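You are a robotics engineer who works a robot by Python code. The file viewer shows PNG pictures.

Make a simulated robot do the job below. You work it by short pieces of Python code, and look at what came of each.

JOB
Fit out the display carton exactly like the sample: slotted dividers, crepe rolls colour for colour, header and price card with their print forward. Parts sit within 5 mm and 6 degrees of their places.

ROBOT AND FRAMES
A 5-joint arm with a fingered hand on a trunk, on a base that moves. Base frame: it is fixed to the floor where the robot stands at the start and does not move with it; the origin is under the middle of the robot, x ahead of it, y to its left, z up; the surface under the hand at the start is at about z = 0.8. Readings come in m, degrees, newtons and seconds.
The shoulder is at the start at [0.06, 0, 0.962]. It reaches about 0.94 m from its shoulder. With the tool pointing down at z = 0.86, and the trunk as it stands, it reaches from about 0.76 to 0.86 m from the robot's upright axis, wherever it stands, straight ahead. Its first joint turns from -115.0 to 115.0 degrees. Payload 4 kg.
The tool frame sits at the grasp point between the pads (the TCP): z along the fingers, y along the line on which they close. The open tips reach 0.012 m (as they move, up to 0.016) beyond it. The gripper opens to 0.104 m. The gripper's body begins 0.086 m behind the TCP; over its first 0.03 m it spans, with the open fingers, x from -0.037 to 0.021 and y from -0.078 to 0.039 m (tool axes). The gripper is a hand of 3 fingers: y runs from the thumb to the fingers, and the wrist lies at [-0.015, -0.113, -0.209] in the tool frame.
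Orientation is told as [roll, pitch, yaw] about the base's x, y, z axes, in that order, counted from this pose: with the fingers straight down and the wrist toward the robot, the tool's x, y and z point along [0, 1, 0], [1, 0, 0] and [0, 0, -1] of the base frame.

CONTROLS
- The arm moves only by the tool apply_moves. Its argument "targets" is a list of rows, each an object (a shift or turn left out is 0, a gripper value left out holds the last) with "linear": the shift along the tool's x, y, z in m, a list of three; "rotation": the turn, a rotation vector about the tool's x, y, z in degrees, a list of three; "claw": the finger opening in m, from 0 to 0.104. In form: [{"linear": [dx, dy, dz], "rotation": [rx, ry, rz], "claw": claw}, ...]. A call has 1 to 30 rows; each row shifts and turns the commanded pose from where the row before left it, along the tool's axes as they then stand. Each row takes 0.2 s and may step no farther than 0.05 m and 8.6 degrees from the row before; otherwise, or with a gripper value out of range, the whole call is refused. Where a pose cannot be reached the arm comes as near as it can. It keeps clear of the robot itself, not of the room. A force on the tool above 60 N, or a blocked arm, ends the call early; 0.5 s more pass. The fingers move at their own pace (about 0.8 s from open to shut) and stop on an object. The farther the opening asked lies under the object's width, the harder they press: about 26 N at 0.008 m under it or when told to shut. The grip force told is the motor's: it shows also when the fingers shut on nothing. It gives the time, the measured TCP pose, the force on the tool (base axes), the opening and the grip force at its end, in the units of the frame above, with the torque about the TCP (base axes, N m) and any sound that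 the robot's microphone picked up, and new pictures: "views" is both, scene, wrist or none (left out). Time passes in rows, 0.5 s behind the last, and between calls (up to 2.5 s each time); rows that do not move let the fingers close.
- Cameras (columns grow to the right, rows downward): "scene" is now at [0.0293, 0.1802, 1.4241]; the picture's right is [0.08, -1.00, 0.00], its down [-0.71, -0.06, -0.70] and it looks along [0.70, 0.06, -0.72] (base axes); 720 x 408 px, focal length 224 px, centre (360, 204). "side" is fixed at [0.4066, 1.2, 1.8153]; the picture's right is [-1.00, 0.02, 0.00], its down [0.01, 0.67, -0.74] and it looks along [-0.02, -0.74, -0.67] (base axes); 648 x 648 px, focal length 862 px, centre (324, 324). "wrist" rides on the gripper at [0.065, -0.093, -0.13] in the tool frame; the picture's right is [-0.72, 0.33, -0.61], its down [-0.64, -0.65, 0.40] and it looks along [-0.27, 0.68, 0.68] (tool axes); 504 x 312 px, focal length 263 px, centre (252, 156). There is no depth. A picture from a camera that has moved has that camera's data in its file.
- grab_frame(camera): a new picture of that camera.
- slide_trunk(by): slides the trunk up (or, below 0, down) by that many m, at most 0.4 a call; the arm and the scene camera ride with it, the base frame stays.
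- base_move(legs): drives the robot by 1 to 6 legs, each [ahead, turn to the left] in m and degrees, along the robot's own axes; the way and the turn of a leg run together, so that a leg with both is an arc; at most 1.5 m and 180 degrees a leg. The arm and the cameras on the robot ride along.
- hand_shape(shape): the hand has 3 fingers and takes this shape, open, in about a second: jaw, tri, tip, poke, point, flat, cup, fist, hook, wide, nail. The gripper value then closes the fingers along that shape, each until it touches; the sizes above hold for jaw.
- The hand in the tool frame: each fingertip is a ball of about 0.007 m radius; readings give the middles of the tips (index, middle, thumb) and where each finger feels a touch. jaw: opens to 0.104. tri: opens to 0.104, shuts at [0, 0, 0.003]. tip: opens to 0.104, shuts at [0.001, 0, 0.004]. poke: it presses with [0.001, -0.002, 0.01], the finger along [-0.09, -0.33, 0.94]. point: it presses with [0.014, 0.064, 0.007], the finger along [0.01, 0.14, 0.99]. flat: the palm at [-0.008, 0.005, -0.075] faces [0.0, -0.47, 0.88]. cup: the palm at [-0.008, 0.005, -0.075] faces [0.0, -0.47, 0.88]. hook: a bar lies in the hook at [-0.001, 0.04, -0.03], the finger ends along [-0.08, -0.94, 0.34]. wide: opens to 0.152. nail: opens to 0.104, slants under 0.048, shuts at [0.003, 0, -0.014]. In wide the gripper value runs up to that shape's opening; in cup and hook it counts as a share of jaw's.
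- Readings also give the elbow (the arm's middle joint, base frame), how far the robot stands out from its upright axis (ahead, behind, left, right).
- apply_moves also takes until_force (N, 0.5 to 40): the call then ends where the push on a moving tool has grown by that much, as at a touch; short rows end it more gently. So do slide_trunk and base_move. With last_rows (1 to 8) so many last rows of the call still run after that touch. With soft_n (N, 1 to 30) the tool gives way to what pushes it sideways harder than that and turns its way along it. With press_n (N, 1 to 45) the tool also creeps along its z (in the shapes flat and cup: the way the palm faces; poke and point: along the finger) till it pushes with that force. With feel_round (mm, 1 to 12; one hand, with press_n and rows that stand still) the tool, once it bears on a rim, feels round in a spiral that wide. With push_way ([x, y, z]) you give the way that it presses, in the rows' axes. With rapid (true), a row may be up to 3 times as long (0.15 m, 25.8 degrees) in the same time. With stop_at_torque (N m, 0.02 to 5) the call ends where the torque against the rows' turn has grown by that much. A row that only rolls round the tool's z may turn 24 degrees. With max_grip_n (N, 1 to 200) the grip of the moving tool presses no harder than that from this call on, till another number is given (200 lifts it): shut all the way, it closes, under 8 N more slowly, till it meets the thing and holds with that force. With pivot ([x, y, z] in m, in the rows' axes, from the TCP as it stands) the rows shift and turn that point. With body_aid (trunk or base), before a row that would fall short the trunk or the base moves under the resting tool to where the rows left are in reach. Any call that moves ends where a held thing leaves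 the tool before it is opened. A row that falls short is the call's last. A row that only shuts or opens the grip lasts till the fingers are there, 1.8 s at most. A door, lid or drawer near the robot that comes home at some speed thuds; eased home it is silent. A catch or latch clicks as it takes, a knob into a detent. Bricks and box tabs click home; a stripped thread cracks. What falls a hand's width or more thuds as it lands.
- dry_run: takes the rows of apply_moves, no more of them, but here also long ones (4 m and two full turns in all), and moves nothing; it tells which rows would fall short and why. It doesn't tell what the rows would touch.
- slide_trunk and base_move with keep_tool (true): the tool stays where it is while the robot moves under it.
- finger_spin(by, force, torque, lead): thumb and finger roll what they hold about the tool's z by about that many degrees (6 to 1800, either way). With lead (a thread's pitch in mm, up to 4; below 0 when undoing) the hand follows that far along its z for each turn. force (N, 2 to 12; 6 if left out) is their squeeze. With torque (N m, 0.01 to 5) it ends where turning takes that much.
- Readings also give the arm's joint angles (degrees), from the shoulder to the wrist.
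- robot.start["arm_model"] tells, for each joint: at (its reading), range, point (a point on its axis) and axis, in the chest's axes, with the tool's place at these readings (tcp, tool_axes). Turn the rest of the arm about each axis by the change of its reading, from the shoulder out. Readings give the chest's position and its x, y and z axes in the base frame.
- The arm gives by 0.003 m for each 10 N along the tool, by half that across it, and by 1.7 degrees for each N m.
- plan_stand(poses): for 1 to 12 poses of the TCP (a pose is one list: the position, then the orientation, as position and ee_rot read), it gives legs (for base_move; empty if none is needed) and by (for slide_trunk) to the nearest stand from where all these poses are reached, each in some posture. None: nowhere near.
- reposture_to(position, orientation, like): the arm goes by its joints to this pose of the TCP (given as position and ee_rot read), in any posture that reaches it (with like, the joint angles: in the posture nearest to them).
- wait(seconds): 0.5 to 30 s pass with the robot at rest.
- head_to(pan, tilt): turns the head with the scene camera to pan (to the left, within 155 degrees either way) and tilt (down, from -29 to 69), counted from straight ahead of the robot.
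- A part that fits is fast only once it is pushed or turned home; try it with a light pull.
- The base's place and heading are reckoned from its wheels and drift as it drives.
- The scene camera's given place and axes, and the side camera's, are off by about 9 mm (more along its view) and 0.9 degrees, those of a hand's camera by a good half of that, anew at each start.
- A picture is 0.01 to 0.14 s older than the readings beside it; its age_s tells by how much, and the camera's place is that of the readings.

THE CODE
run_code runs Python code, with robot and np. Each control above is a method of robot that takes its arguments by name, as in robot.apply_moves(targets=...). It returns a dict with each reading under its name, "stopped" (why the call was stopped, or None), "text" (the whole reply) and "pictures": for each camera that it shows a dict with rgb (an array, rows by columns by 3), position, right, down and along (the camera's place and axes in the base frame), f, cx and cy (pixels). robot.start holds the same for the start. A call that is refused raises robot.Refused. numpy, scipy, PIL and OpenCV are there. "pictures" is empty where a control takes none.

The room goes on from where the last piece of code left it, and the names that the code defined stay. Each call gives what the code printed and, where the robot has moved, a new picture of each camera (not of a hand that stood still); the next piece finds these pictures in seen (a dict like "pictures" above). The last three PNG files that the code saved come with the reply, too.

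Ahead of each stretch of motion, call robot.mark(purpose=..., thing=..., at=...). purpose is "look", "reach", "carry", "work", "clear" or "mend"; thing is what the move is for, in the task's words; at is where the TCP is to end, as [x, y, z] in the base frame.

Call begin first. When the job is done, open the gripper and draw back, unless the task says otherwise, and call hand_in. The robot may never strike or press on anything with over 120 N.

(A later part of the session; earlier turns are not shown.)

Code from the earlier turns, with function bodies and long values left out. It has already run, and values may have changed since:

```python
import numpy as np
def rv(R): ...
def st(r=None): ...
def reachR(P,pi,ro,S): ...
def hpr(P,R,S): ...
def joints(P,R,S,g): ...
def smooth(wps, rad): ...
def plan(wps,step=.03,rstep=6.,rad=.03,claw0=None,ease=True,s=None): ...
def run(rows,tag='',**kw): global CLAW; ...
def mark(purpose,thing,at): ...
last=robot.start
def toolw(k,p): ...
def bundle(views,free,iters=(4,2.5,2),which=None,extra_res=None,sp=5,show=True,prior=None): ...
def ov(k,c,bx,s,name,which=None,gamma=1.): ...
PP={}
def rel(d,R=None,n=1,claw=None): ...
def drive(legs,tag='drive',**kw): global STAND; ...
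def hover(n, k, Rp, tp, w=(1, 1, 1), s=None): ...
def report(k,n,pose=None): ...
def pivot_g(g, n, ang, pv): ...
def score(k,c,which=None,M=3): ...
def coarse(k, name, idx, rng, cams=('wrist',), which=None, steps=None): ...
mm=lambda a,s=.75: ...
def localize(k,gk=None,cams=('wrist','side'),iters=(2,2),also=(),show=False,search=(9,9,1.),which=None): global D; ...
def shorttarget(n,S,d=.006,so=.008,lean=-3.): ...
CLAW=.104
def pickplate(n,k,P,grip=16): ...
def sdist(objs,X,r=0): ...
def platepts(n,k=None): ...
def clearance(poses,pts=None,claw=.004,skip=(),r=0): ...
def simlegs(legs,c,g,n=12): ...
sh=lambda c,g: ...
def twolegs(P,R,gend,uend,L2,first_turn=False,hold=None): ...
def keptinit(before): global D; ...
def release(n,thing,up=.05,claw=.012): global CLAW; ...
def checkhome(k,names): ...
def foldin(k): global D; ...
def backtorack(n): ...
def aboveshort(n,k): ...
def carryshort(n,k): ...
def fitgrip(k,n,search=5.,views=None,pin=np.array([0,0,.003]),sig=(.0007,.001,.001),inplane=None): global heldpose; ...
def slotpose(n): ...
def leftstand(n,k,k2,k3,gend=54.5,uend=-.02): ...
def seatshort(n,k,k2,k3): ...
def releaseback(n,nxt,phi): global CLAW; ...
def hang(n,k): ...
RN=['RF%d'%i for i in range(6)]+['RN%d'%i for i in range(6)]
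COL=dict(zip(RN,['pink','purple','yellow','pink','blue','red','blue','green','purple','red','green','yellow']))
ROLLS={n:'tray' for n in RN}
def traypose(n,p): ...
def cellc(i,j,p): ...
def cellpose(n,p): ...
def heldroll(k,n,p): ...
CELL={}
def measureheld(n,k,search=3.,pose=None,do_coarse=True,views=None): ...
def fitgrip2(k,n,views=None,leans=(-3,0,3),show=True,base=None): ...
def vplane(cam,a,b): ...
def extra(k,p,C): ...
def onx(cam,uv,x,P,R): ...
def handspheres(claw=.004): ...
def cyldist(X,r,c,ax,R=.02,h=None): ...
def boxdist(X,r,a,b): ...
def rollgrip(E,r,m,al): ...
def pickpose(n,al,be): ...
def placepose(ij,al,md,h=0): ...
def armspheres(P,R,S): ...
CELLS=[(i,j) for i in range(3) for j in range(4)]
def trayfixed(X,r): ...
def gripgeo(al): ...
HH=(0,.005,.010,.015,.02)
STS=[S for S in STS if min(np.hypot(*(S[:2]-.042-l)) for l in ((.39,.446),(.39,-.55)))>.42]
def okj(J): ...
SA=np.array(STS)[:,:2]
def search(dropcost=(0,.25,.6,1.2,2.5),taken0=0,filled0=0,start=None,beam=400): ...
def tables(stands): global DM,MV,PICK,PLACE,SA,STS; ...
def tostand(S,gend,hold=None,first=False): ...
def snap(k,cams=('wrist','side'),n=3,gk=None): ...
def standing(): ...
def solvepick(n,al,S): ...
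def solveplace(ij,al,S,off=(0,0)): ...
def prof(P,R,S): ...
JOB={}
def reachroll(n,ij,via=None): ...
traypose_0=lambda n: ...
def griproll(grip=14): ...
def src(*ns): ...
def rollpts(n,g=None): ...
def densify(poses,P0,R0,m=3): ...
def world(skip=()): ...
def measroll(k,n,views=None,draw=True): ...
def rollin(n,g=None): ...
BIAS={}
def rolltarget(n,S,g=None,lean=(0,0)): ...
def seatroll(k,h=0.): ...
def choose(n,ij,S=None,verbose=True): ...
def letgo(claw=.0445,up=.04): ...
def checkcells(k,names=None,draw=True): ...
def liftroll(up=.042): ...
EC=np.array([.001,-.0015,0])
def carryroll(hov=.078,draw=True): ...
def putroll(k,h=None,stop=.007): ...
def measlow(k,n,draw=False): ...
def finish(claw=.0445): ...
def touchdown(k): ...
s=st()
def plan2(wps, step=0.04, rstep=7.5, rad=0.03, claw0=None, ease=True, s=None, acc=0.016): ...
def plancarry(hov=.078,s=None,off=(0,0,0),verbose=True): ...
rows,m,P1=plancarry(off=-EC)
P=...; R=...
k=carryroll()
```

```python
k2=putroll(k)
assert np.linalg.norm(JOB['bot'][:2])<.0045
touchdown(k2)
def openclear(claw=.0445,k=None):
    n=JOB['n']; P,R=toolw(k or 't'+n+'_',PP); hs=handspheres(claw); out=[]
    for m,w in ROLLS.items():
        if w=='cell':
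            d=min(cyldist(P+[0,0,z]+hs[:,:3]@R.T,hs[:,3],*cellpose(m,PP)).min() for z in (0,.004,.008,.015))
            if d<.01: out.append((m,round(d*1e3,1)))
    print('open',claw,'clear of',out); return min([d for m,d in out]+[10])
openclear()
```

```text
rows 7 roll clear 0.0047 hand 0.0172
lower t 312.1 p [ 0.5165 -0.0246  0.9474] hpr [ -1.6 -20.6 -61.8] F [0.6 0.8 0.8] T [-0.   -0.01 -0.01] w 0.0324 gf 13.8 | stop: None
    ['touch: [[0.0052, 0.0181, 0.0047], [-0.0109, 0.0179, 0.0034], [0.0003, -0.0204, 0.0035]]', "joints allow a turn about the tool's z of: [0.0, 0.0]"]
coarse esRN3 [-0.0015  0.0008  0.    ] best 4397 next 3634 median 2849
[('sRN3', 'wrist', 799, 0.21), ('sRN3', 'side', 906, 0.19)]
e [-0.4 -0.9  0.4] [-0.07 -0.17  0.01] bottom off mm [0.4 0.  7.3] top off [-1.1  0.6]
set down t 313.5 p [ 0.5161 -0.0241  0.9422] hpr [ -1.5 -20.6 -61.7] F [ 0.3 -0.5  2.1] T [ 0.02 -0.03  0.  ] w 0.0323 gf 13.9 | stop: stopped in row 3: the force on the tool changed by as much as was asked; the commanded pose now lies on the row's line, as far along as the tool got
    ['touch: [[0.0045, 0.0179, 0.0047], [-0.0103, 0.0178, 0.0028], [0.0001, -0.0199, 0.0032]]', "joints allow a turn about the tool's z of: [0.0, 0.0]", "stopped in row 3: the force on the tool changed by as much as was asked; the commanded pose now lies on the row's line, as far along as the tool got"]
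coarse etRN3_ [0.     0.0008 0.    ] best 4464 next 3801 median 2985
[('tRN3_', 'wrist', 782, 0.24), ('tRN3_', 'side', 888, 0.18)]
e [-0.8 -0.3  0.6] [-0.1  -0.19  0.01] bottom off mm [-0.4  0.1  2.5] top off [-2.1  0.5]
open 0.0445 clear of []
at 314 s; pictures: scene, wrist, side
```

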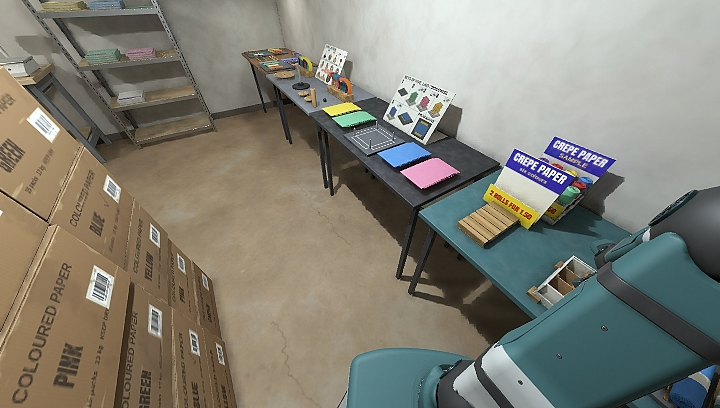

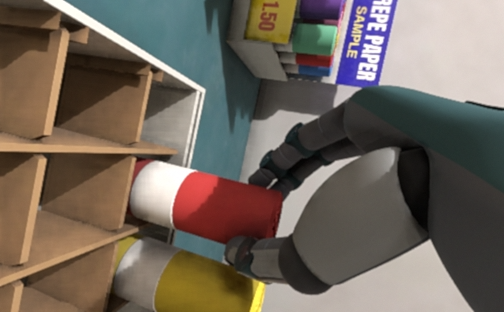

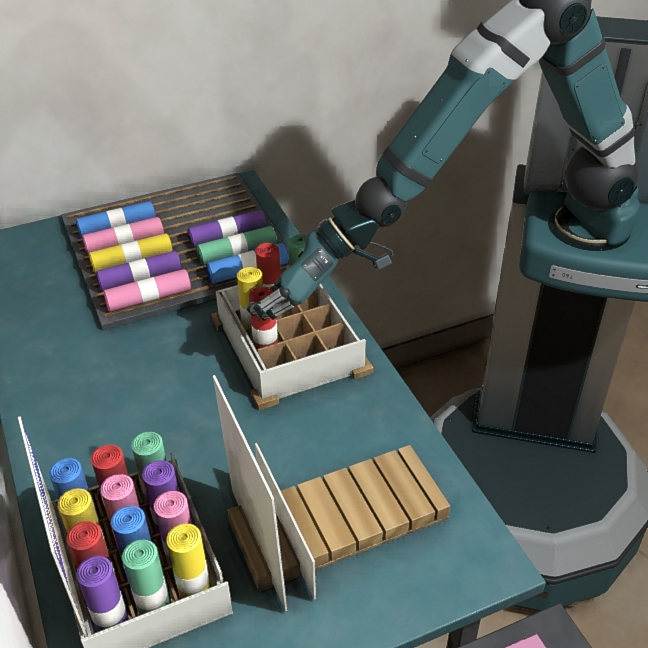

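```python
finish()
FL=.0022
def touchdown(k):
    n=JOB['n']; P,R=toolw(k,PP); b=JOB['bot']; d=np.r_[BIAS.get(CELL[n],(0,0))-(b[:2]*.8+JOB['top'][:2]*.2),0]; h=b[2]-FL
    run(rel(d+[0,0,-h*.5],R,1)+rel([0,0,-h*.5],R,2),'set down',until_force=3)
    k3='t'+n+'_'; snap(k3); PP['e'+k3]=PP['e'+k].copy(); measlow(k3,n)
k=reachroll('RN2',(2,0))
ov(k,'wrist',(0,0,504,312),2,'ow.png',which=('R','Y'))
```

```text
let go t 315.5 p [ 0.5129 -0.0244  0.9813] hpr [ -1.6 -20.6 -61.8] F [-0.  -0.6 -1.3] T [-0.   -0.01  0.  ] w 0.0444 gf 0.0 | stop: None
    ["joints allow a turn about the tool's z of: [0.0, 0.0]"]
coarse erRN3 [0.0015 0.     0.    ] best 3670 next 3280 median 2660
coarse cRN3 [-0.0005 -0.0005] best 647 next 594 median 370
[('rRN3', 'wrist', 687, 0.16), ('rRN3', 'side', 906, 0.19)]
RF5 (1, 3) off mm [ 2.2  0.6 -0. ] tilt [-0.   0.1]
RN3 (2, 1) off mm [-1.2  0.4  1. ] tilt [ 0.2 -0. ]
RN4 (0, 3) off mm [-0.6  0.2  0. ] tilt [0. 0.]
RN5 (2, 2) off mm [ 0.6 -2.3  0.9] tilt [-0.  -0.2]
RN2 (2, 0) al 46 be 5.9 margins mm: tray 2.0 rolls 2.7 carton rolls 50.0 | md -46 drop 0 mm ok True
rows 23 zt 0.02 clearance 0.015 0.0182
above RN2 t 320.5 p [ 0.4023 -0.3801  0.8784] hpr [-43.6 -14.9  64.9] F [0.3 0.2 0.2] T [ 0.02 -0.03  0.01] w 0.0449 gf 0.1 | stop: None
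    ["joints allow a turn about the tool's z of: [0.0, 0.0]"]
coarse eaRN2 [0.     0.0008] best 2598 next 2431 median 1766
[('aRN2', 'wrist', 397, 0.28), ('aRN2', 'side', 756, 0.25)]
e [-0.2  1.1  0.3] [-0.05 -0.01 -0.04] roll off [-0.0008  0.     -0.0934] to go mm [ -0.3  -1.9 -39.5] turn left [-0.13  0.06  0.24]
at 320 s; pictures: scene, wrist, side, ow.png
```

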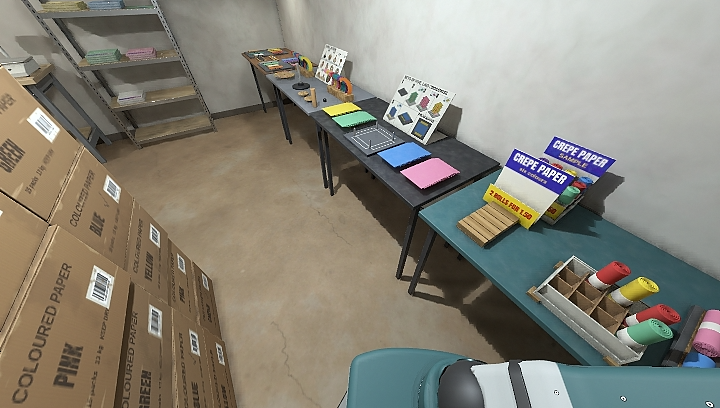

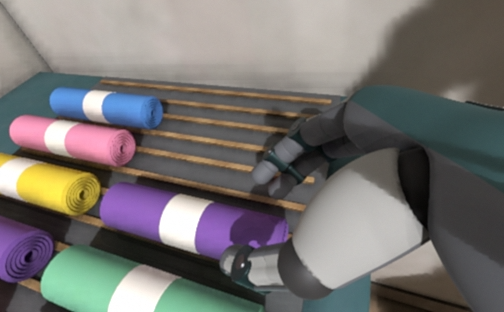

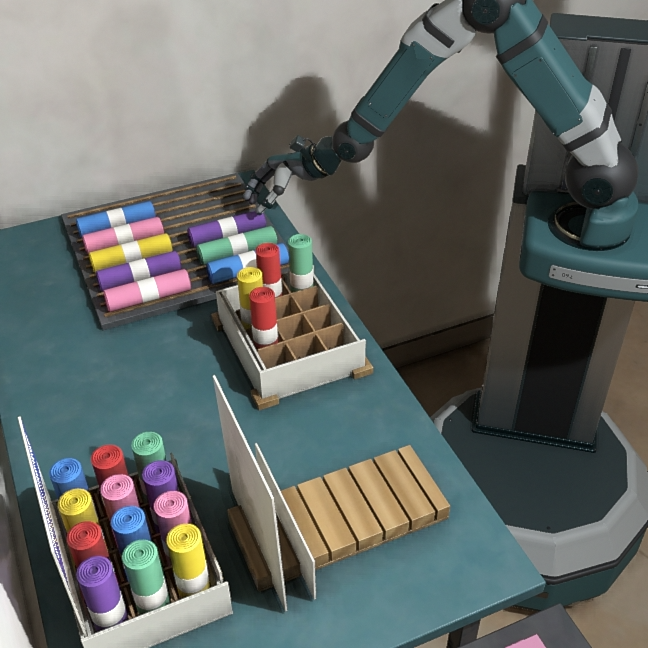

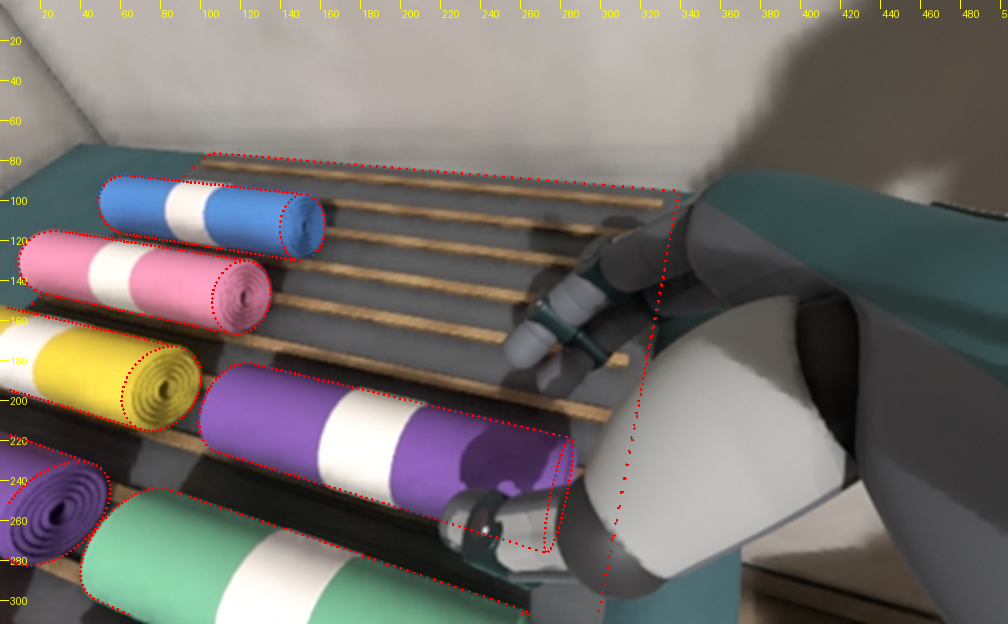

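```python
griproll(); liftroll()
assert last['grip_width']>.03
k=carryroll()
```

```text
down t 322.5 p [ 0.4008 -0.3836  0.8381] hpr [-43.9 -15.   64.7] F [-0.   0.4  0. ] T [0.   0.01 0.  ] w 0.0449 gf 0.0 | stop: None
    ["joints allow a turn about the tool's z of: [0.0, 0.0]"]
shut t 323.8 p [ 0.4008 -0.3834  0.8383] hpr [-43.8 -15.1  65. ] F [-0.1 -0.2  0.8] T [0.01 0.01 0.  ] w 0.0334 gf 14.4 | stop: None
    ['mean force: [0.07, 0.36, 0.19]', 'touch: [[0.005, 0.0192, 0.0051], [-0.0111, 0.0187, 0.0041], [0.0005, -0.0201, 0.0029]]', "joints allow a turn about the tool's z of: [0.0, 0.0]"]
[[0.0055, 0.0232, 0.0039], [-0.0109, 0.0228, 0.0047], [-0.0001, -0.0244, 0.0027]]
lift RN2 t 325.1 p [ 0.4036 -0.3832  0.8788] hpr [-43.6 -14.9  64.9] F [-0.   0.2 -0.1] T [ 0.04 -0.02  0.01] w 0.0333 gf 14.0 | stop: None
    ['touch: [[0.0051, 0.0186, 0.0053], [-0.0112, 0.0195, 0.003], [0.0003, -0.0201, 0.0035]]', "joints allow a turn about the tool's z of: [0.0, 0.0]"]
coarse gRN2 [-0.002 -0.001 -0.5   -1.   ] best 767 next 726 median 552
[('lRN2', 'wrist', 443, 0.27), ('lRN2', 'side', 613, 0.3)]
g [1.6 0.1 3.6] [-4.08 -0.62]
carry rows 26 zc 0.105 f1 0.3 clear far 22.9 all: roll 6.7 hand 33.8 J [ 49.8   2.6 103.6 -18.6 -54.    0.4] [ 95.9  31.  117.3  19.4  63.2   0.5]
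hover RN2 t 330.6 p [0.5157 0.0278 1.0212] hpr [  3.1 -15.8 -54.1] F [-0.1  0.7 -0.3] T [-0.03  0.   -0.02] w 0.0333 gf 13.8 | stop: None
    ['touch: [[0.0042, 0.0185, 0.006], [-0.0108, 0.0188, 0.0045], [-0.0001, -0.0197, 0.0027]]', "joints allow a turn about the tool's z of: [0.0, 0.0]"]
coarse ebRN2 [ 0.0008 -0.0015  0.    ] best 2262 next 1977 median 1536
coarse gRN2 [ 1.5 -0.5] best 676 next 627 median 546
[('bRN2', 'wrist', 485, 0.17), ('bRN2', 'side', 828, 0.19)]
e [ 0.4 -1.4  0.3] [0.02 0.03 0.04] g [ 0.6 -0.1  2.3] [-3.26 -0.79]
bottom off mm [-2.4  1.8 79.8] top off [-1.   0.7] tilt 0.7
at 331 s; pictures: scene, wrist, side, ow.png, os.png
```

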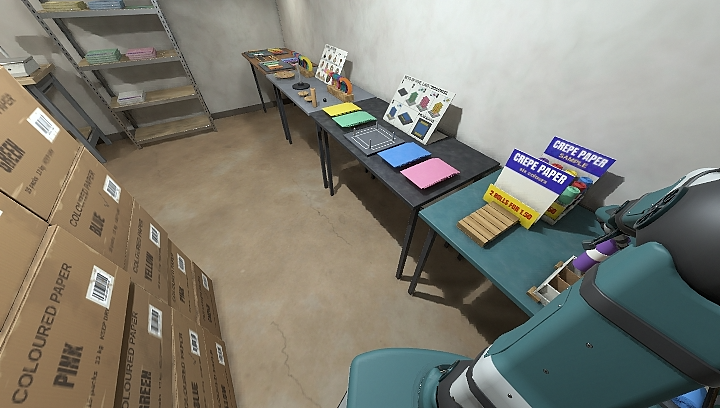

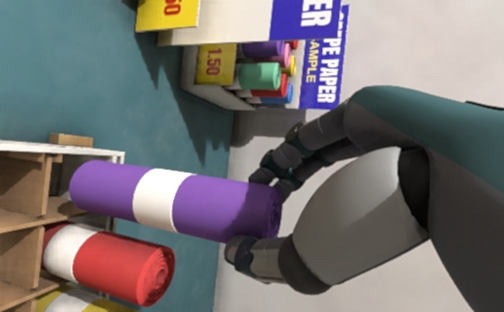

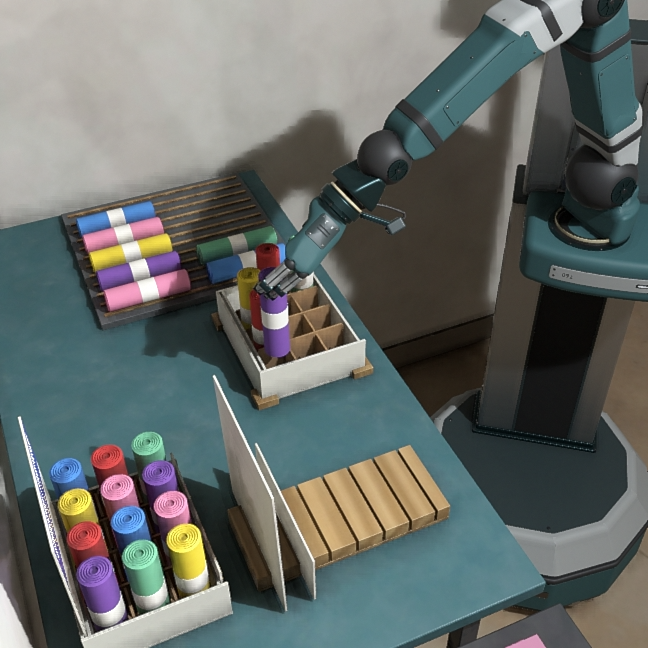

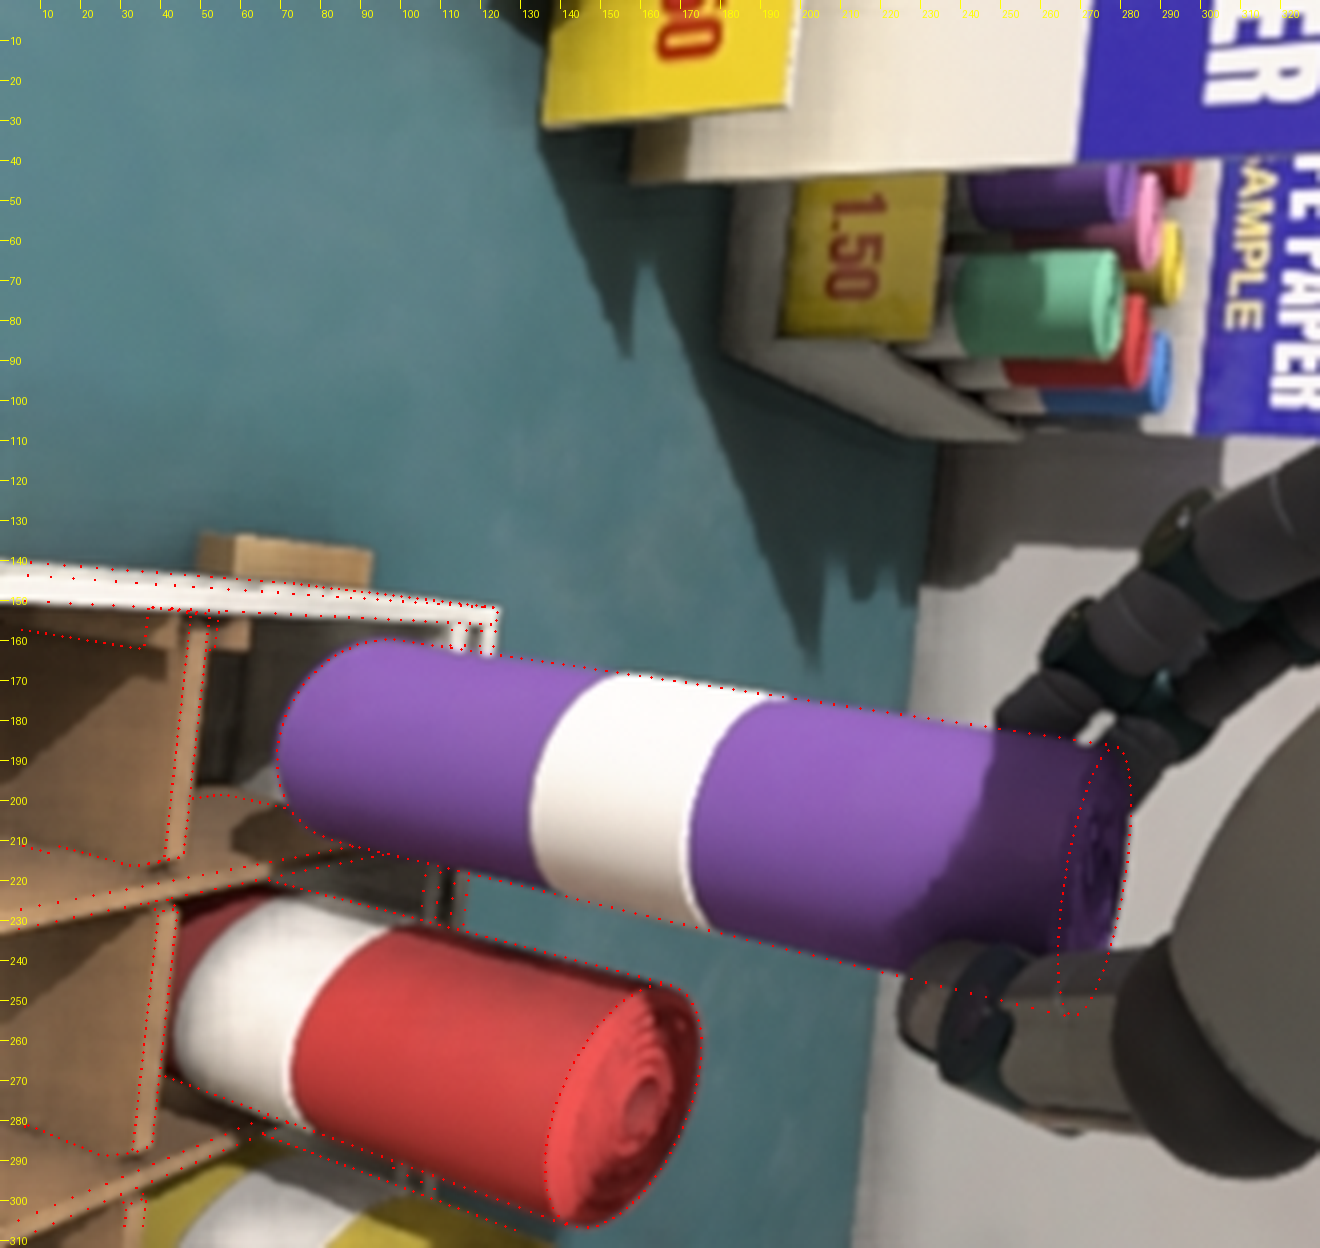

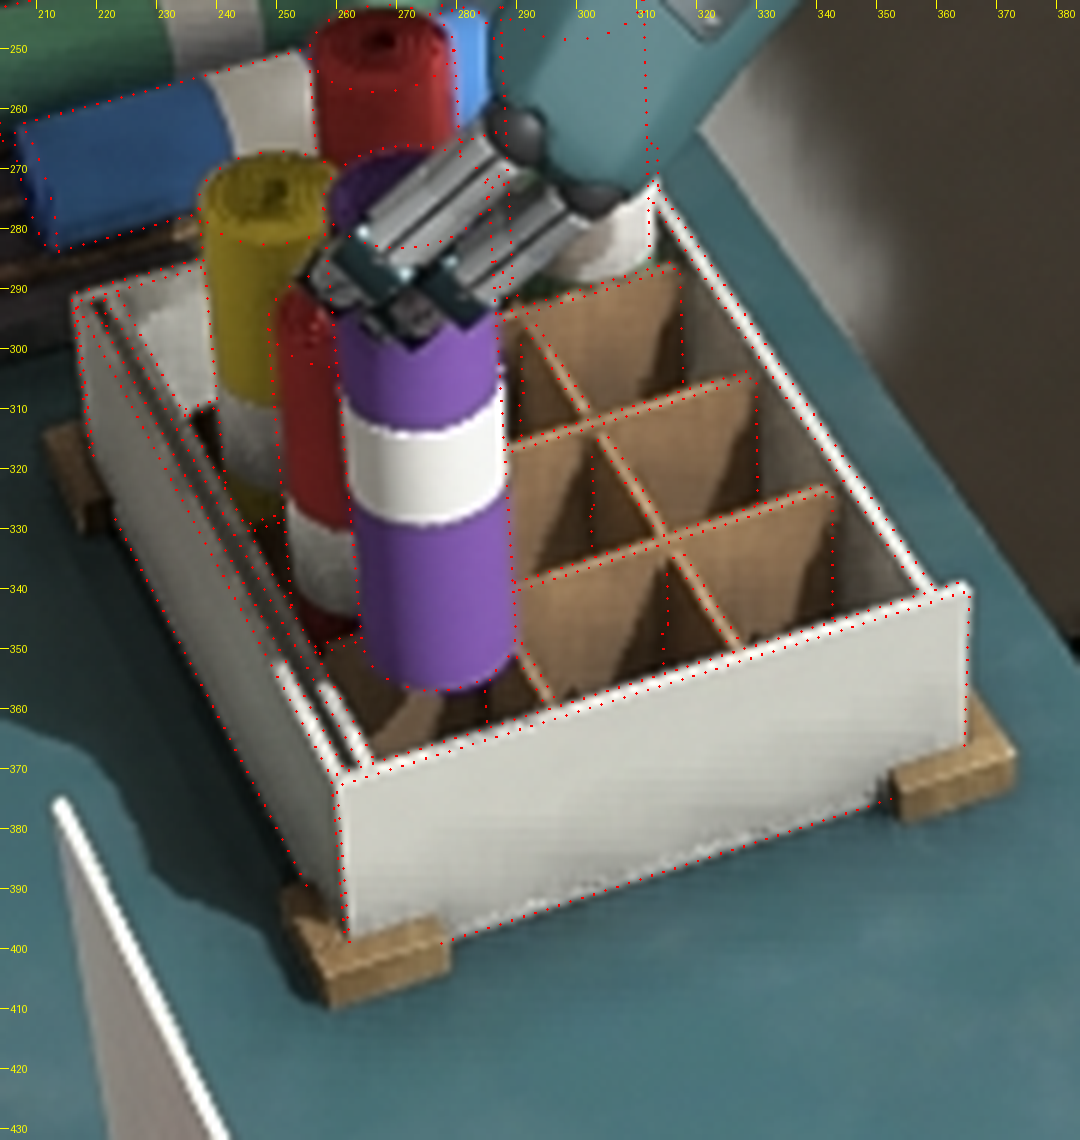

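```python
k2=putroll(k)
assert np.linalg.norm(JOB['bot'][:2])<.0045
touchdown(k2)
assert openclear()>1 and JOB['bot'][2]<.0045
finish()
```

```text
rows 7 roll clear 0.0049 hand 0.0142
lower t 334.0 p [0.516  0.0253 0.9463] hpr [  2.8 -16.1 -54.5] F [ 0.2  0.1 -0.2] T [-0.02 -0.02  0.  ] w 0.033 gf 13.9 | stop: None
    ['touch: [[0.0045, 0.0194, 0.005], [-0.0107, 0.0176, 0.0044], [-0.0001, -0.0198, 0.0033]]', "joints allow a turn about the tool's z of: [0.0, 0.0]"]
coarse esRN2 [ 0.0008  0.0008 -0.0008] best 2724 next 2445 median 1787
[('sRN2', 'wrist', 525, 0.22), ('sRN2', 'side', 826, 0.22)]
e [ 0.1 -0.2  1.1] [ 0.06 -0.23  0.04] bottom off mm [-1.4  0.7  6.5] top off [-1.6 -0.2]
set down t 335.0 p [0.5176 0.0258 0.9415] hpr [  2.9 -16.1 -54.5] F [ 0.4 -0.6 -0.6] T [ 0.01 -0.01  0.02] w 0.033 gf 13.5 | stop: None
    ['touch: [[0.0056, 0.0189, 0.0051], [-0.0113, 0.018, 0.0042], [0.0006, -0.0192, 0.0032]]', "joints allow a turn about the tool's z of: [0.0, 0.0]"]
coarse etRN2_ [ 0.     -0.0008  0.    ] best 2672 next 2417 median 1787
[('tRN2_', 'wrist', 513, 0.19), ('tRN2_', 'side', 813, 0.23)]
e [-0.3 -0.5  1.5] [ 0.03 -0.54  0.09] bottom off mm [0.9 0.8 2.7] top off [-0.1 -0.1]
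open 0.0445 clear of []
let go t 336.9 p [0.5161 0.027  0.9831] hpr [  3.  -16.2 -54.4] F [0.1 0.2 0.8] T [ 0.02  0.02 -0.02] w 0.0441 gf 0.1 | stop: None
    ["joints allow a turn about the tool's z of: [0.0, 0.0]"]
coarse erRN2 [ 0.     -0.0015 -0.0008] best 2293 next 2086 median 1664
coarse cRN2 [0.0003 0.001 ] best 583 next 506 median 352
[('rRN2', 'wrist', 487, 0.19), ('rRN2', 'side', 828, 0.21)]
RF5 (1, 3) off mm [ 2.4 -0.1 -0. ] tilt [0.  0.1]
RN2 (2, 0) off mm [-0.2  1.2  0.3] tilt [-0.   0.1]
RN3 (2, 1) off mm [-0.2 -0.5  0.5] tilt [ 0.  -0.1]
RN4 (0, 3) off mm [-3.4  1.6 -0. ] tilt [-0. -0.]
RN5 (2, 2) off mm [-0.7 -1.6  0.1] tilt [ 0.1 -0. ]
at 337 s; pictures: scene, wrist, side
```

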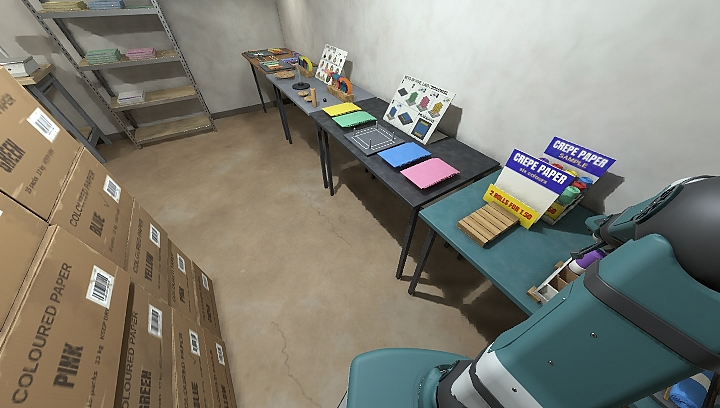

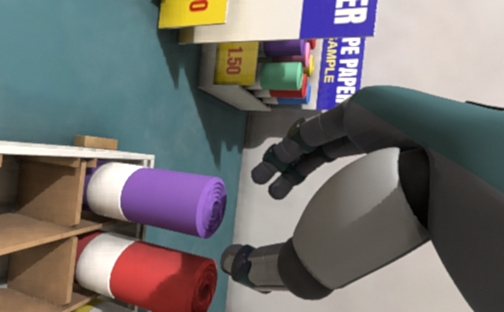

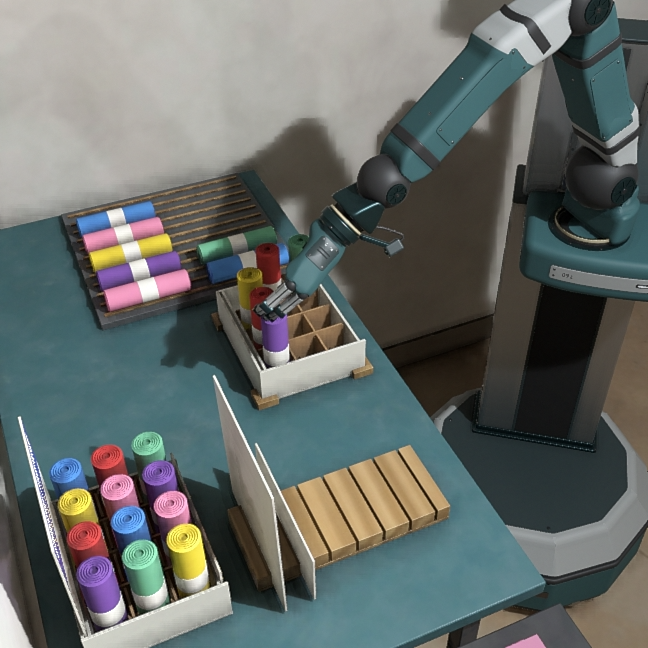

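```python
def simseq(seq,S):
    R0=dict(ROLLS); C0=dict(CELL); added=[]
    try:
        for n,ij in seq:
            try: a,b=choose(n,ij,np.array(S)); print('     J1 pick %.0f'%joints(a['P'],a['R'],np.array(S),0)[0],end=' ')
            except Exception as e: print(n,'none',e)
            ROLLS[n]='cell'; CELL[n]=ij
            if 'c'+n not in PP: PP['c'+n]=np.r_[BIAS.get(ij,(0,0)),0,0,0]; added.append('c'+n)
    finally:
        ROLLS.clear(); ROLLS.update(R0); CELL.clear(); CELL.update(C0)
        for a in added: del PP[a]
s=st(); print(s['S'],s['g'],s['c'])
seq2=[('RF4',(1,1)),('RN1',(1,0)),('RF3',(1,2)),('RN0',(2,3))]
for S in ([-.02,.083],[-.03,.09],[-.005,.103],[-.02,.12]):
    print('\nstand',S); simseq(seq2,S+[1.04])
```

```text
[-0.0707  0.0159  1.0399] 52.8058307737236 [-0.1069 -0.0319  1.0399]

stand [-0.02, 0.083]
RF4 (1, 1) al 39 be 7.4 margins mm: tray 2.5 rolls 3.1 carton rolls 50.0 | md -55 drop 0 mm ok True
     J1 pick 46 RN1 (1, 0) al 38 be 6.1 margins mm: tray 3.7 rolls 3.1 carton rolls 50.0 | md -49 drop 0 mm ok True
     J1 pick 47 RF3 (1, 2) al 48 be 5.0 margins mm: tray 1.8 rolls 2.5 carton rolls 50.0 | md -67 drop 14 mm ok True
     J1 pick 43 RN0 (2, 3) al 61 be -8.0 margins mm: tray 7.7 rolls 50.0 carton rolls 50.0 | md -81 drop 19 mm ok True
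     J1 pick 43 
stand [-0.03, 0.09]
RF4 (1, 1) al 40 be 6.8 margins mm: tray 2.7 rolls 3.0 carton rolls 50.0 | md -56 drop 6 mm ok True
     J1 pick 46 RN1 (1, 0) al 38 be 6.5 margins mm: tray 3.4 rolls 3.2 carton rolls 50.0 | md -50 drop 0 mm ok True
     J1 pick 47 RF3 (1, 2) al 49 be 4.4 margins mm: tray 1.9 rolls 2.3 carton rolls 50.0 | md -68 drop 14 mm ok True
     J1 pick 43 RN0 (2, 3) al 61 be -7.3 margins mm: tray 7.1 rolls 50.0 carton rolls 50.0 | md -81 drop 19 mm ok True
     J1 pick 43 
stand [-0.005, 0.103]
RF4 (1, 1) al 36 be 7.6 margins mm: tray 3.1 rolls 3.2 carton rolls 50.0 | md -57 drop 0 mm ok True
     J1 pick 48 RN1 (1, 0) al 40 be -0.1 margins mm: tray 7.3 rolls 1.0 carton rolls 50.0 | md -52 drop 0 mm ok True
     J1 pick 50 RF3 (1, 2) al 43 be 5.8 margins mm: tray 2.4 rolls 3.0 carton rolls 50.0 | md -66 drop 14 mm ok True
     J1 pick 45 RN0 (2, 3) al 61 be -24.1 margins mm: tray 3.2 rolls 50.0 carton rolls 50.0 | md -83 drop 19 mm ok True
     J1 pick 46 
stand [-0.02, 0.12]
RF4 (1, 1) al 42 be 1.8 margins mm: tray 5.5 rolls 1.4 carton rolls 50.0 | md -61 drop 13 mm ok True
     J1 pick 48 RN1 (1, 0) al 34 be 6.5 margins mm: tray 4.4 rolls 3.2 carton rolls 50.0 | md -51 drop 0 mm ok True
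     J1 pick 50 RF3 (1, 2) al 43 be 5.7 margins mm: tray 2.5 rolls 2.9 carton rolls 50.0 | md -67 drop 14 mm ok True
     J1 pick 45 RN0 (2, 3) al 55 be -9.1 margins mm: tray 9.8 rolls 50.0 carton rolls 37.6 | md -79 drop 20 mm ok True
     J1 pick 46
at 337 s; pictures: none, as the robot has not moved
```

```python
print(len(STS),SA.min(0),SA.max(0),HH,RN,CELLS)
tk=sum(1<<RN.index(n) for n,w in ROLLS.items() if w!='tray'); fl=sum(1<<CELLS.index(CELL[n]) for n,w in ROLLS.items() if w=='cell')
i0=np.linalg.norm(SA-st()['S'][:2],axis=1).argmin(); start=np.full(len(STS),1e6); start[i0]=0
for dc in ((0,.25,.6,1.2,2.5),(0,.5,1.5,3,6),(0,3,6,10,20)):
    print('--',dc); search(dc,tk,fl,start)
```

```text
44 [-0.1424 -0.0678] [0.0855 0.2968] (0, 0.005, 0.01, 0.015, 0.02) ['RF0', 'RF1', 'RF2', 'RF3', 'RF4', 'RF5', 'RN0', 'RN1', 'RN2', 'RN3', 'RN4', 'RN5'] [(0, 0), (0, 1), (0, 2), (0, 3), (1, 0), (1, 1), (1, 2), (1, 3), (2, 0), (2, 1), (2, 2), (2, 3)]
-- (0, 0.25, 0.6, 1.2, 2.5)
cost 14.639999999999993
('RN1', 'green', np.float64(45.0), np.float64(3.5), [-0.05, 0.08], (1, 0), -50.0, 0, [-0.05, 0.08])
('RF4', 'blue', np.float64(45.0), np.float64(4.5), [-0.05, 0.08], (2, 3), -66.0, 0.02, [-0.05, 0.08])
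('RF3', 'pink', np.float64(52.5), np.float64(3.5), [-0.05, 0.08], (0, 1), -62.0, 0, [-0.05, 0.08])
('RF2', 'yellow', np.float64(50.0), np.float64(4.5), [-0.02, 0.13], (0, 0), -52.0, 0, [-0.06, 0.07])
('RF1', 'purple', np.float64(45.0), np.float64(2.5), [0.03, 0.2], (0, 2), -80.0, 0, [0.03, 0.2])
('RF0', 'pink', np.float64(35.0), np.float64(9.5), [0.06, 0.25], (1, 2), -58.0, 0.02, [-0.04, 0.09])
('RN0', 'blue', np.float64(52.5), np.float64(3.5), [-0.04, 0.09], (1, 1), -56.0, 0.015, [-0.07, 0.04])
-- (0, 0.5, 1.5, 3, 6)
cost 22.95
('RF4', 'blue', np.float64(52.5), np.float64(3.5), [-0.07, 0.05], (2, 3), -56.0, 0.015, [-0.13, -0.05])
('RN1', 'green', np.float64(42.5), np.float64(3.5), [-0.04, 0.09], (1, 0), -50.0, 0, [-0.04, 0.09])
('RF3', 'pink', np.float64(50.0), np.float64(4.5), [-0.04, 0.09], (0, 1), -62.0, 0, [-0.04, 0.09])
('RF2', 'yellow', np.float64(50.0), np.float64(4.5), [-0.02, 0.13], (0, 0), -52.0, 0, [-0.06, 0.07])
('RF1', 'purple', np.float64(45.0), np.float64(6.5), [0.01, 0.18], (0, 2), -76.0, 0, [0.01, 0.18])
('RF0', 'pink', np.float64(35.0), np.float64(9.5), [0.06, 0.25], (1, 2), -58.0, 0.02, [-0.04, 0.09])
('RN0', 'blue', np.float64(52.5), np.float64(3.5), [-0.04, 0.09], (1, 1), -56.0, 0.015, [-0.07, 0.04])
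-- (0, 3, 6, 10, 20)
cost 50.949999999999996
('RF4', 'blue', np.float64(52.5), np.float64(3.5), [-0.07, 0.05], (2, 3), -56.0, 0.015, [-0.13, -0.05])
('RN1', 'green', np.float64(45.0), np.float64(3.5), [-0.05, 0.08], (1, 0), -50.0, 0, [-0.05, 0.08])
('RF3', 'pink', np.float64(52.5), np.float64(3.5), [-0.05, 0.08], (0, 1), -62.0, 0, [-0.05, 0.08])
('RF2', 'yellow', np.float64(50.0), np.float64(4.5), [-0.02, 0.13], (0, 0), -52.0, 0, [-0.06, 0.07])
('RF1', 'purple', np.float64(45.0), np.float64(6.5), [0.01, 0.18], (0, 2), -76.0, 0, [0.01, 0.18])
('RF0', 'pink', np.float64(35.0), np.float64(9.5), [0.06, 0.25], (1, 2), -58.0, 0.02, [-0.04, 0.09])
('RN0', 'blue', np.float64(52.5), np.float64(3.5), [-0.04, 0.09], (1, 1), -56.0, 0.015, [-0.07, 0.04])
at 337 s; pictures: none, as the robot has not moved
```

```python
mark('reach','blue crepe roll',pickpose('RF4',39,7)[0])
drive([[.084,0.]])
k='50'; snap(k); localize(k,search=(5,5,1.)); print(st()['S'])
ov(k,'wrist',(0,0,504,312),2,'ow.png')
```

```text
drive t 338.2 p [0.5684 0.0944 0.9816] hpr [  3.  -16.1 -54.4] F [0.3 0.3 0.4] T [-0.03  0.01  0.  ] w 0.0441 gf 0.1 | stop: None
   base [-0.055   0.0357  1.0391] 52.77
coarse e50 [ 0.001  -0.0005  0.    ] best 2006 next 1917 median 1160
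[('50', 'wrist', 211, 0.14), ('50', 'side', 1068, 0.19)]
D [ 0.0154 -0.0012 -0.3169] e [ 0.  -0.   0.3] 
[-0.018   0.082   1.0391]
at 338 s; pictures: scene, wrist, side, ow.png
```

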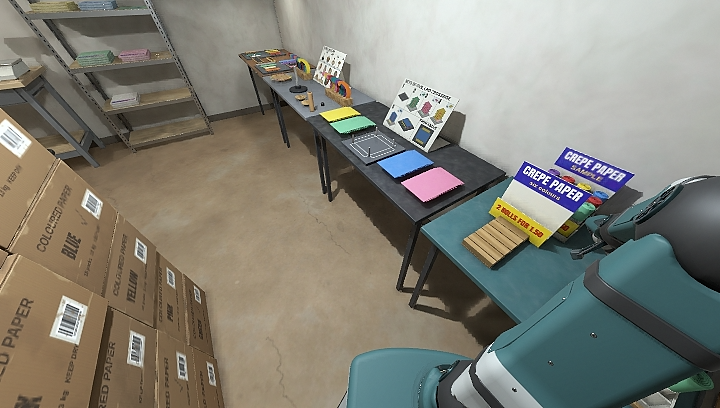

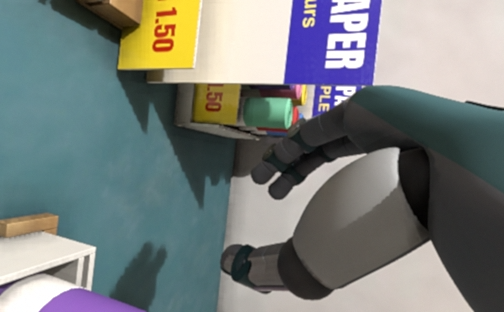

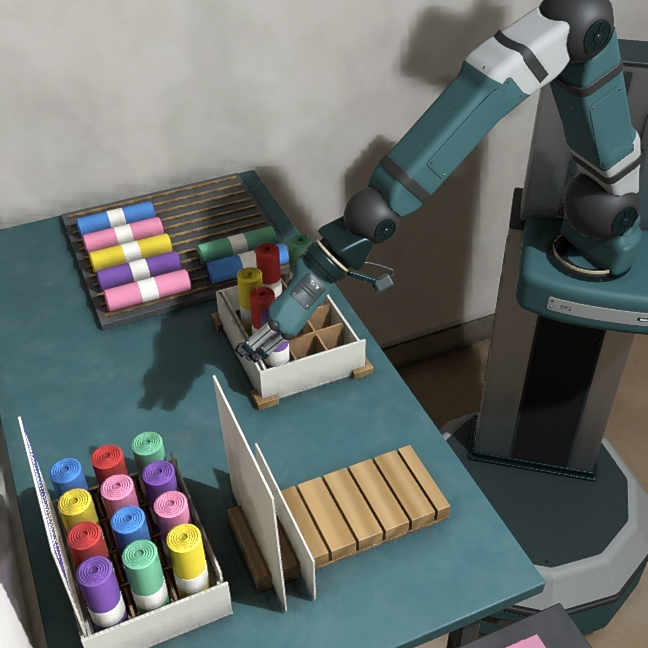

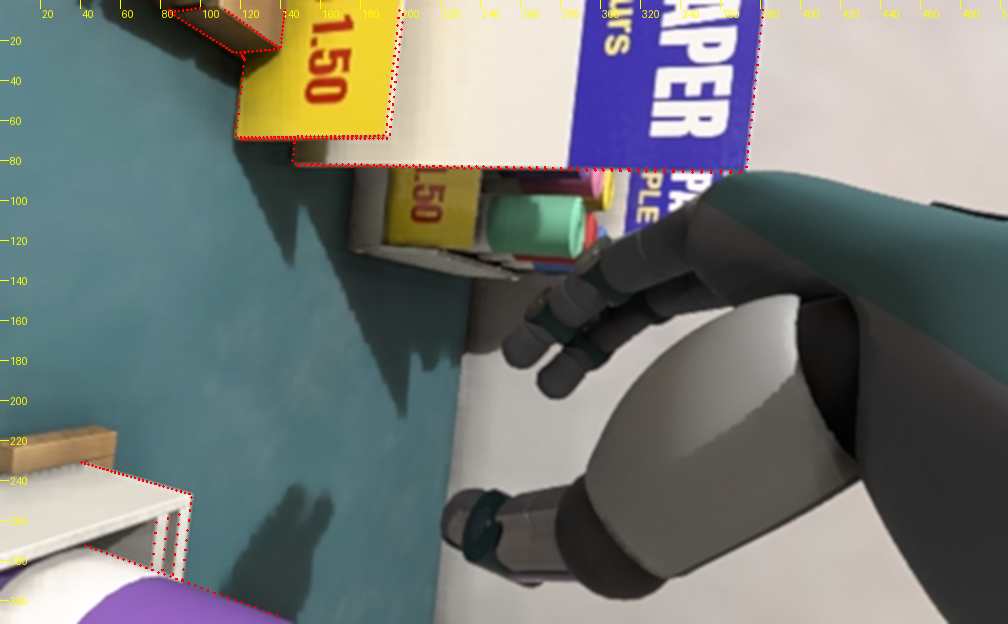

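```python
def armclear(poses,S):
    cs=standing(); return min(min(cyldist(A[:,:3],A[:,3],*c).min() for c in cs) for A in (armspheres(P,R,S)[1] for P,R in poses))
def reachroll(n,ij,pick=None):
    a,b=pick or choose(n,ij); JOB.update(n=n,ij=ij,a=a,b=b); CELL[n]=ij; s=st(); P=a['P']; pr=prof(P,a['R'],s['S'])
    mark('reach',COL[n]+' crepe roll',P); W=world(); hs=handspheres(.046); h,p0,r0=hpr(s['p'],s['R'],s['S'])
    for zt in (0,.02,.04,.06,.08,.1,.13):
        mid=(s['p']+P)/2; mid[2]=max(s['p'][2]-.005,.93)+zt
        mid2=P+[0,0,.075+zt*.9]
        rows=plan2([[*mid,p0+(pr[0]-p0)*.5,r0+(pr[1]-r0)*.55,.046],[*mid2,*pr],[*(P+[0,0,.038]-[0,.0012,0])]],step=.047,rstep=8,rad=[.2,.05],acc=.02)
        ps=densify(plan.poses,s['p'],s['R'],2); d=[sdist(W,P_+hs[:,:3]@R_.T,hs[:,3])[0] for P_,R_ in ps]; da=armclear(plan.poses,s['S'])
        if min(d[4:-6])>.014 and da>.015 and not plan.bad: break
    print('rows',len(rows),'zt',zt,'clearance',min(d),min(d[4:-6]),'arm',round(da,3)); assert min(d)>.004 and da>.012 and not plan.bad
    run(rows,'above '+n); k='a'+n; snap(k)
    coarse(k,'e'+k,(0,1),(mm(4.5),mm(4.5)),which=('R','Y','C'))
    near=[m for m,w in ROLLS.items() if w=='tray' and abs(int(m[2])-int(n[2]))<=1]
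    bundle([(k,'wrist'),(k,'side')],['e'+k]+['t'+m for m in near],iters=(2.5,2),which=('R','Y','C'),sp=4,show=False,prior={'e'+k:(np.zeros(6),np.array([.003,.003,.001,.1,.1,.2]))})
    a2=solvepick(n,a['al'],s['S']); Pw,Rw=toolw(k,PP)
    print('e',(PP['e'+k][:3]*1e3).round(1),PP['e'+k][3:].round(2),'roll off',PP['t'+n],'to go mm',((a2['P']-Pw)*1e3).round(1),'turn left',rv(Rw@a2['R'].T).round(2)); JOB['a']=a2
    ov(k,'wrist',(0,0,504,312),2,'ow.png',which=('R','Y')); return k
k=reachroll('RF4',(1,1))
```

```text
RF4 (1, 1) al 39 be 7.3 margins mm: tray 2.6 rolls 3.1 carton rolls 50.0 | md -55 drop 0 mm ok True
rows 23 zt 0.02 clearance 0.0158 0.0199 arm 0.148
above RF4 t 343.3 p [ 0.5922 -0.5014  0.8774] hpr [-46.2  -9.   60. ] F [-1.2  0.7 -1. ] T [-0.   -0.03 -0.01] w 0.045 gf 0.1 | stop: None
    ["joints allow a turn about the tool's z of: [0.0, 0.0]"]
coarse eaRF4 [0.     0.0023] best 921 next 760 median 501
[('aRF4', 'wrist', 152, 0.17), ('aRF4', 'side', 773, 0.26)]
e [ 0.5  1.7 -0.7] [-0.02  0.03  0.01] roll off [-0.0003  0.0002 -0.0108] to go mm [  0.5  -1.3 -37.2] turn left [ 0.23  0.18 -0.16]
at 343 s; pictures: scene, wrist, side, ow.png
```

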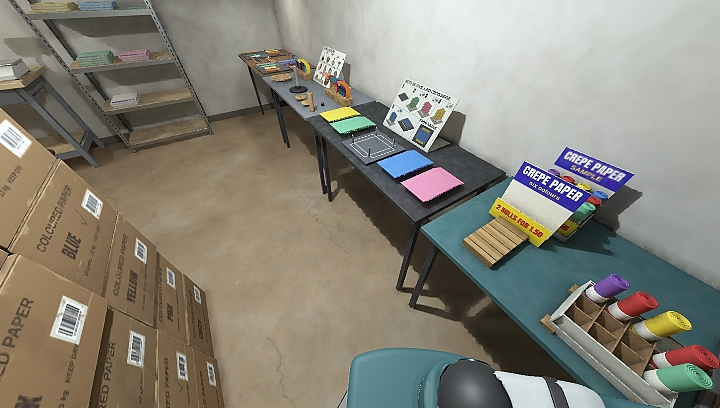

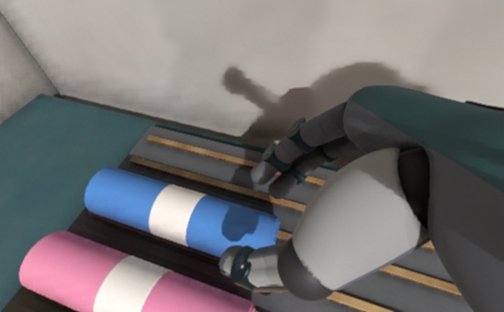

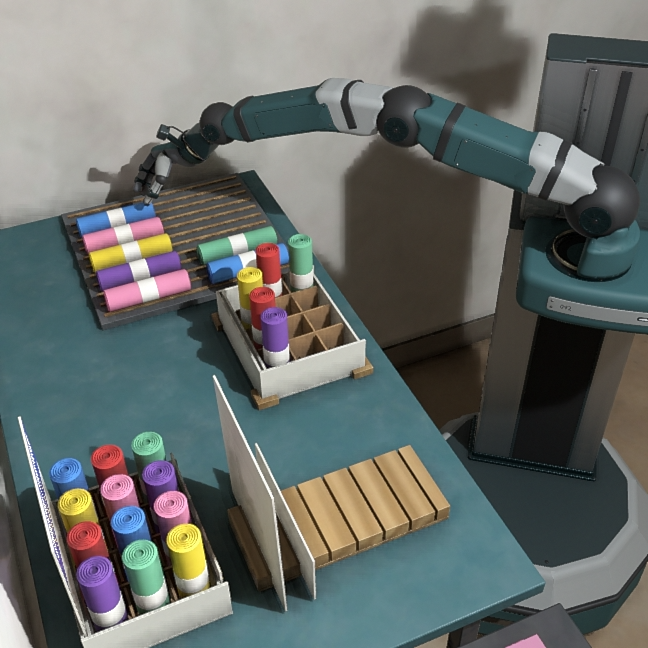

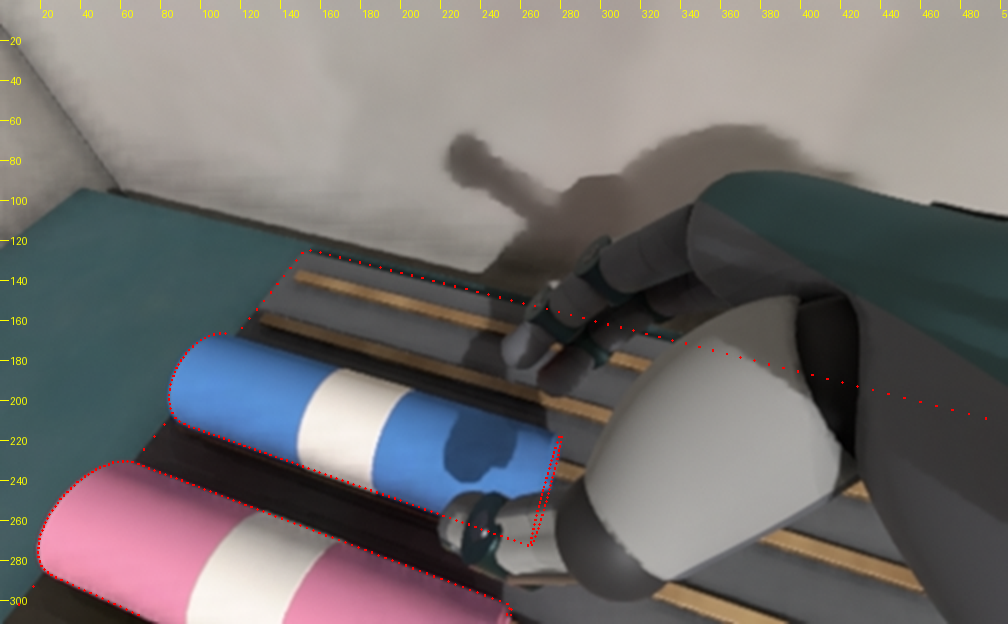

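```python
griproll(); liftroll()
assert last['grip_width']>.03
EC=np.array([.0003,0,0])
k=carryroll()
```

```text
down t 345.1 p [ 0.5915 -0.5037  0.8403] hpr [-46.3  -8.9  59.7] F [ 0.4 -0.5  0. ] T [-0.03  0.01 -0.03] w 0.045 gf 0.2 | stop: None
    ["joints allow a turn about the tool's z of: [0.0, 0.0]"]
shut t 346.4 p [ 0.5914 -0.5038  0.8406] hpr [-46.4  -9.   59.8] F [ 0.9 -0.2  0.5] T [ 0.03 -0.04  0.01] w 0.0324 gf 13.6 | stop: None
    ['mean force: [0.05, 0.01, 0.37]', 'touch: [[0.0046, 0.0184, 0.0048], [-0.0111, 0.019, 0.0042], [-0.0009, -0.0196, 0.0025]]', "joints allow a turn about the tool's z of: [0.0, 0.0]"]
[[0.0061, 0.0227, 0.0035], [-0.0114, 0.0241, 0.0039], [0.0002, -0.0258, 0.0035]]
lift RF4 t 347.7 p [ 0.5925 -0.5029  0.8823] hpr [-46.2  -9.1  59.7] F [-0.7 -0.6  0. ] T [0.01 0.02 0.01] w 0.0319 gf 12.5 | stop: None
    ['touch: [[0.0049, 0.0179, 0.0049], [-0.0108, 0.018, 0.004], [-0.0007, -0.0203, 0.0033]]', "joints allow a turn about the tool's z of: [0.0, 0.0]"]
coarse gRF4 [-0.002  0.001  0.25   0.   ] best 810 next 763 median 464
[('lRF4', 'wrist', 126, 0.16), ('lRF4', 'side', 586, 0.32)]
g [ 0.6 -0.2  4.8] [-3.84  0.46]
carry rows 25 zc 0.105 f1 0.3 clear far 16.5 all: roll 13.1 hand 36.7 J [ 62.3 -10.3  43.7  -8.9 -61.2   0.3] [ 98.8  66.1 134.2  24.   58.    0.7]
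hover RF4 t 353.1 p [ 0.4648 -0.024   1.0188] hpr [ -9.2 -20.1 -60.7] F [ 1.4 -0.1  0. ] T [-0.04 -0.   -0.05] w 0.032 gf 13.1 | stop: None
    ['touch: [[0.0051, 0.0174, 0.0056], [-0.0116, 0.0184, 0.004], [0.0001, -0.0202, 0.0026]]', "joints allow a turn about the tool's z of: [0.0, 0.0]"]
coarse ebRF4 [ 0.     -0.0015 -0.0008] best 4521 next 4097 median 3177
coarse gRF4 [ 1.5 -0.5] best 830 next 752 median 653
[('bRF4', 'wrist', 885, 0.2), ('bRF4', 'side', 850, 0.21)]
e [-1. -1.  0.] [ 0.02 -0.11  0.05] g [1.5 0.  5.1] [-2.95  0.07]
bottom off mm [-1.4  0.1 77.8] top off [ 0.1 -1.6] tilt 0.9
at 353 s; pictures: scene, wrist, side, ow.png, os.png
```

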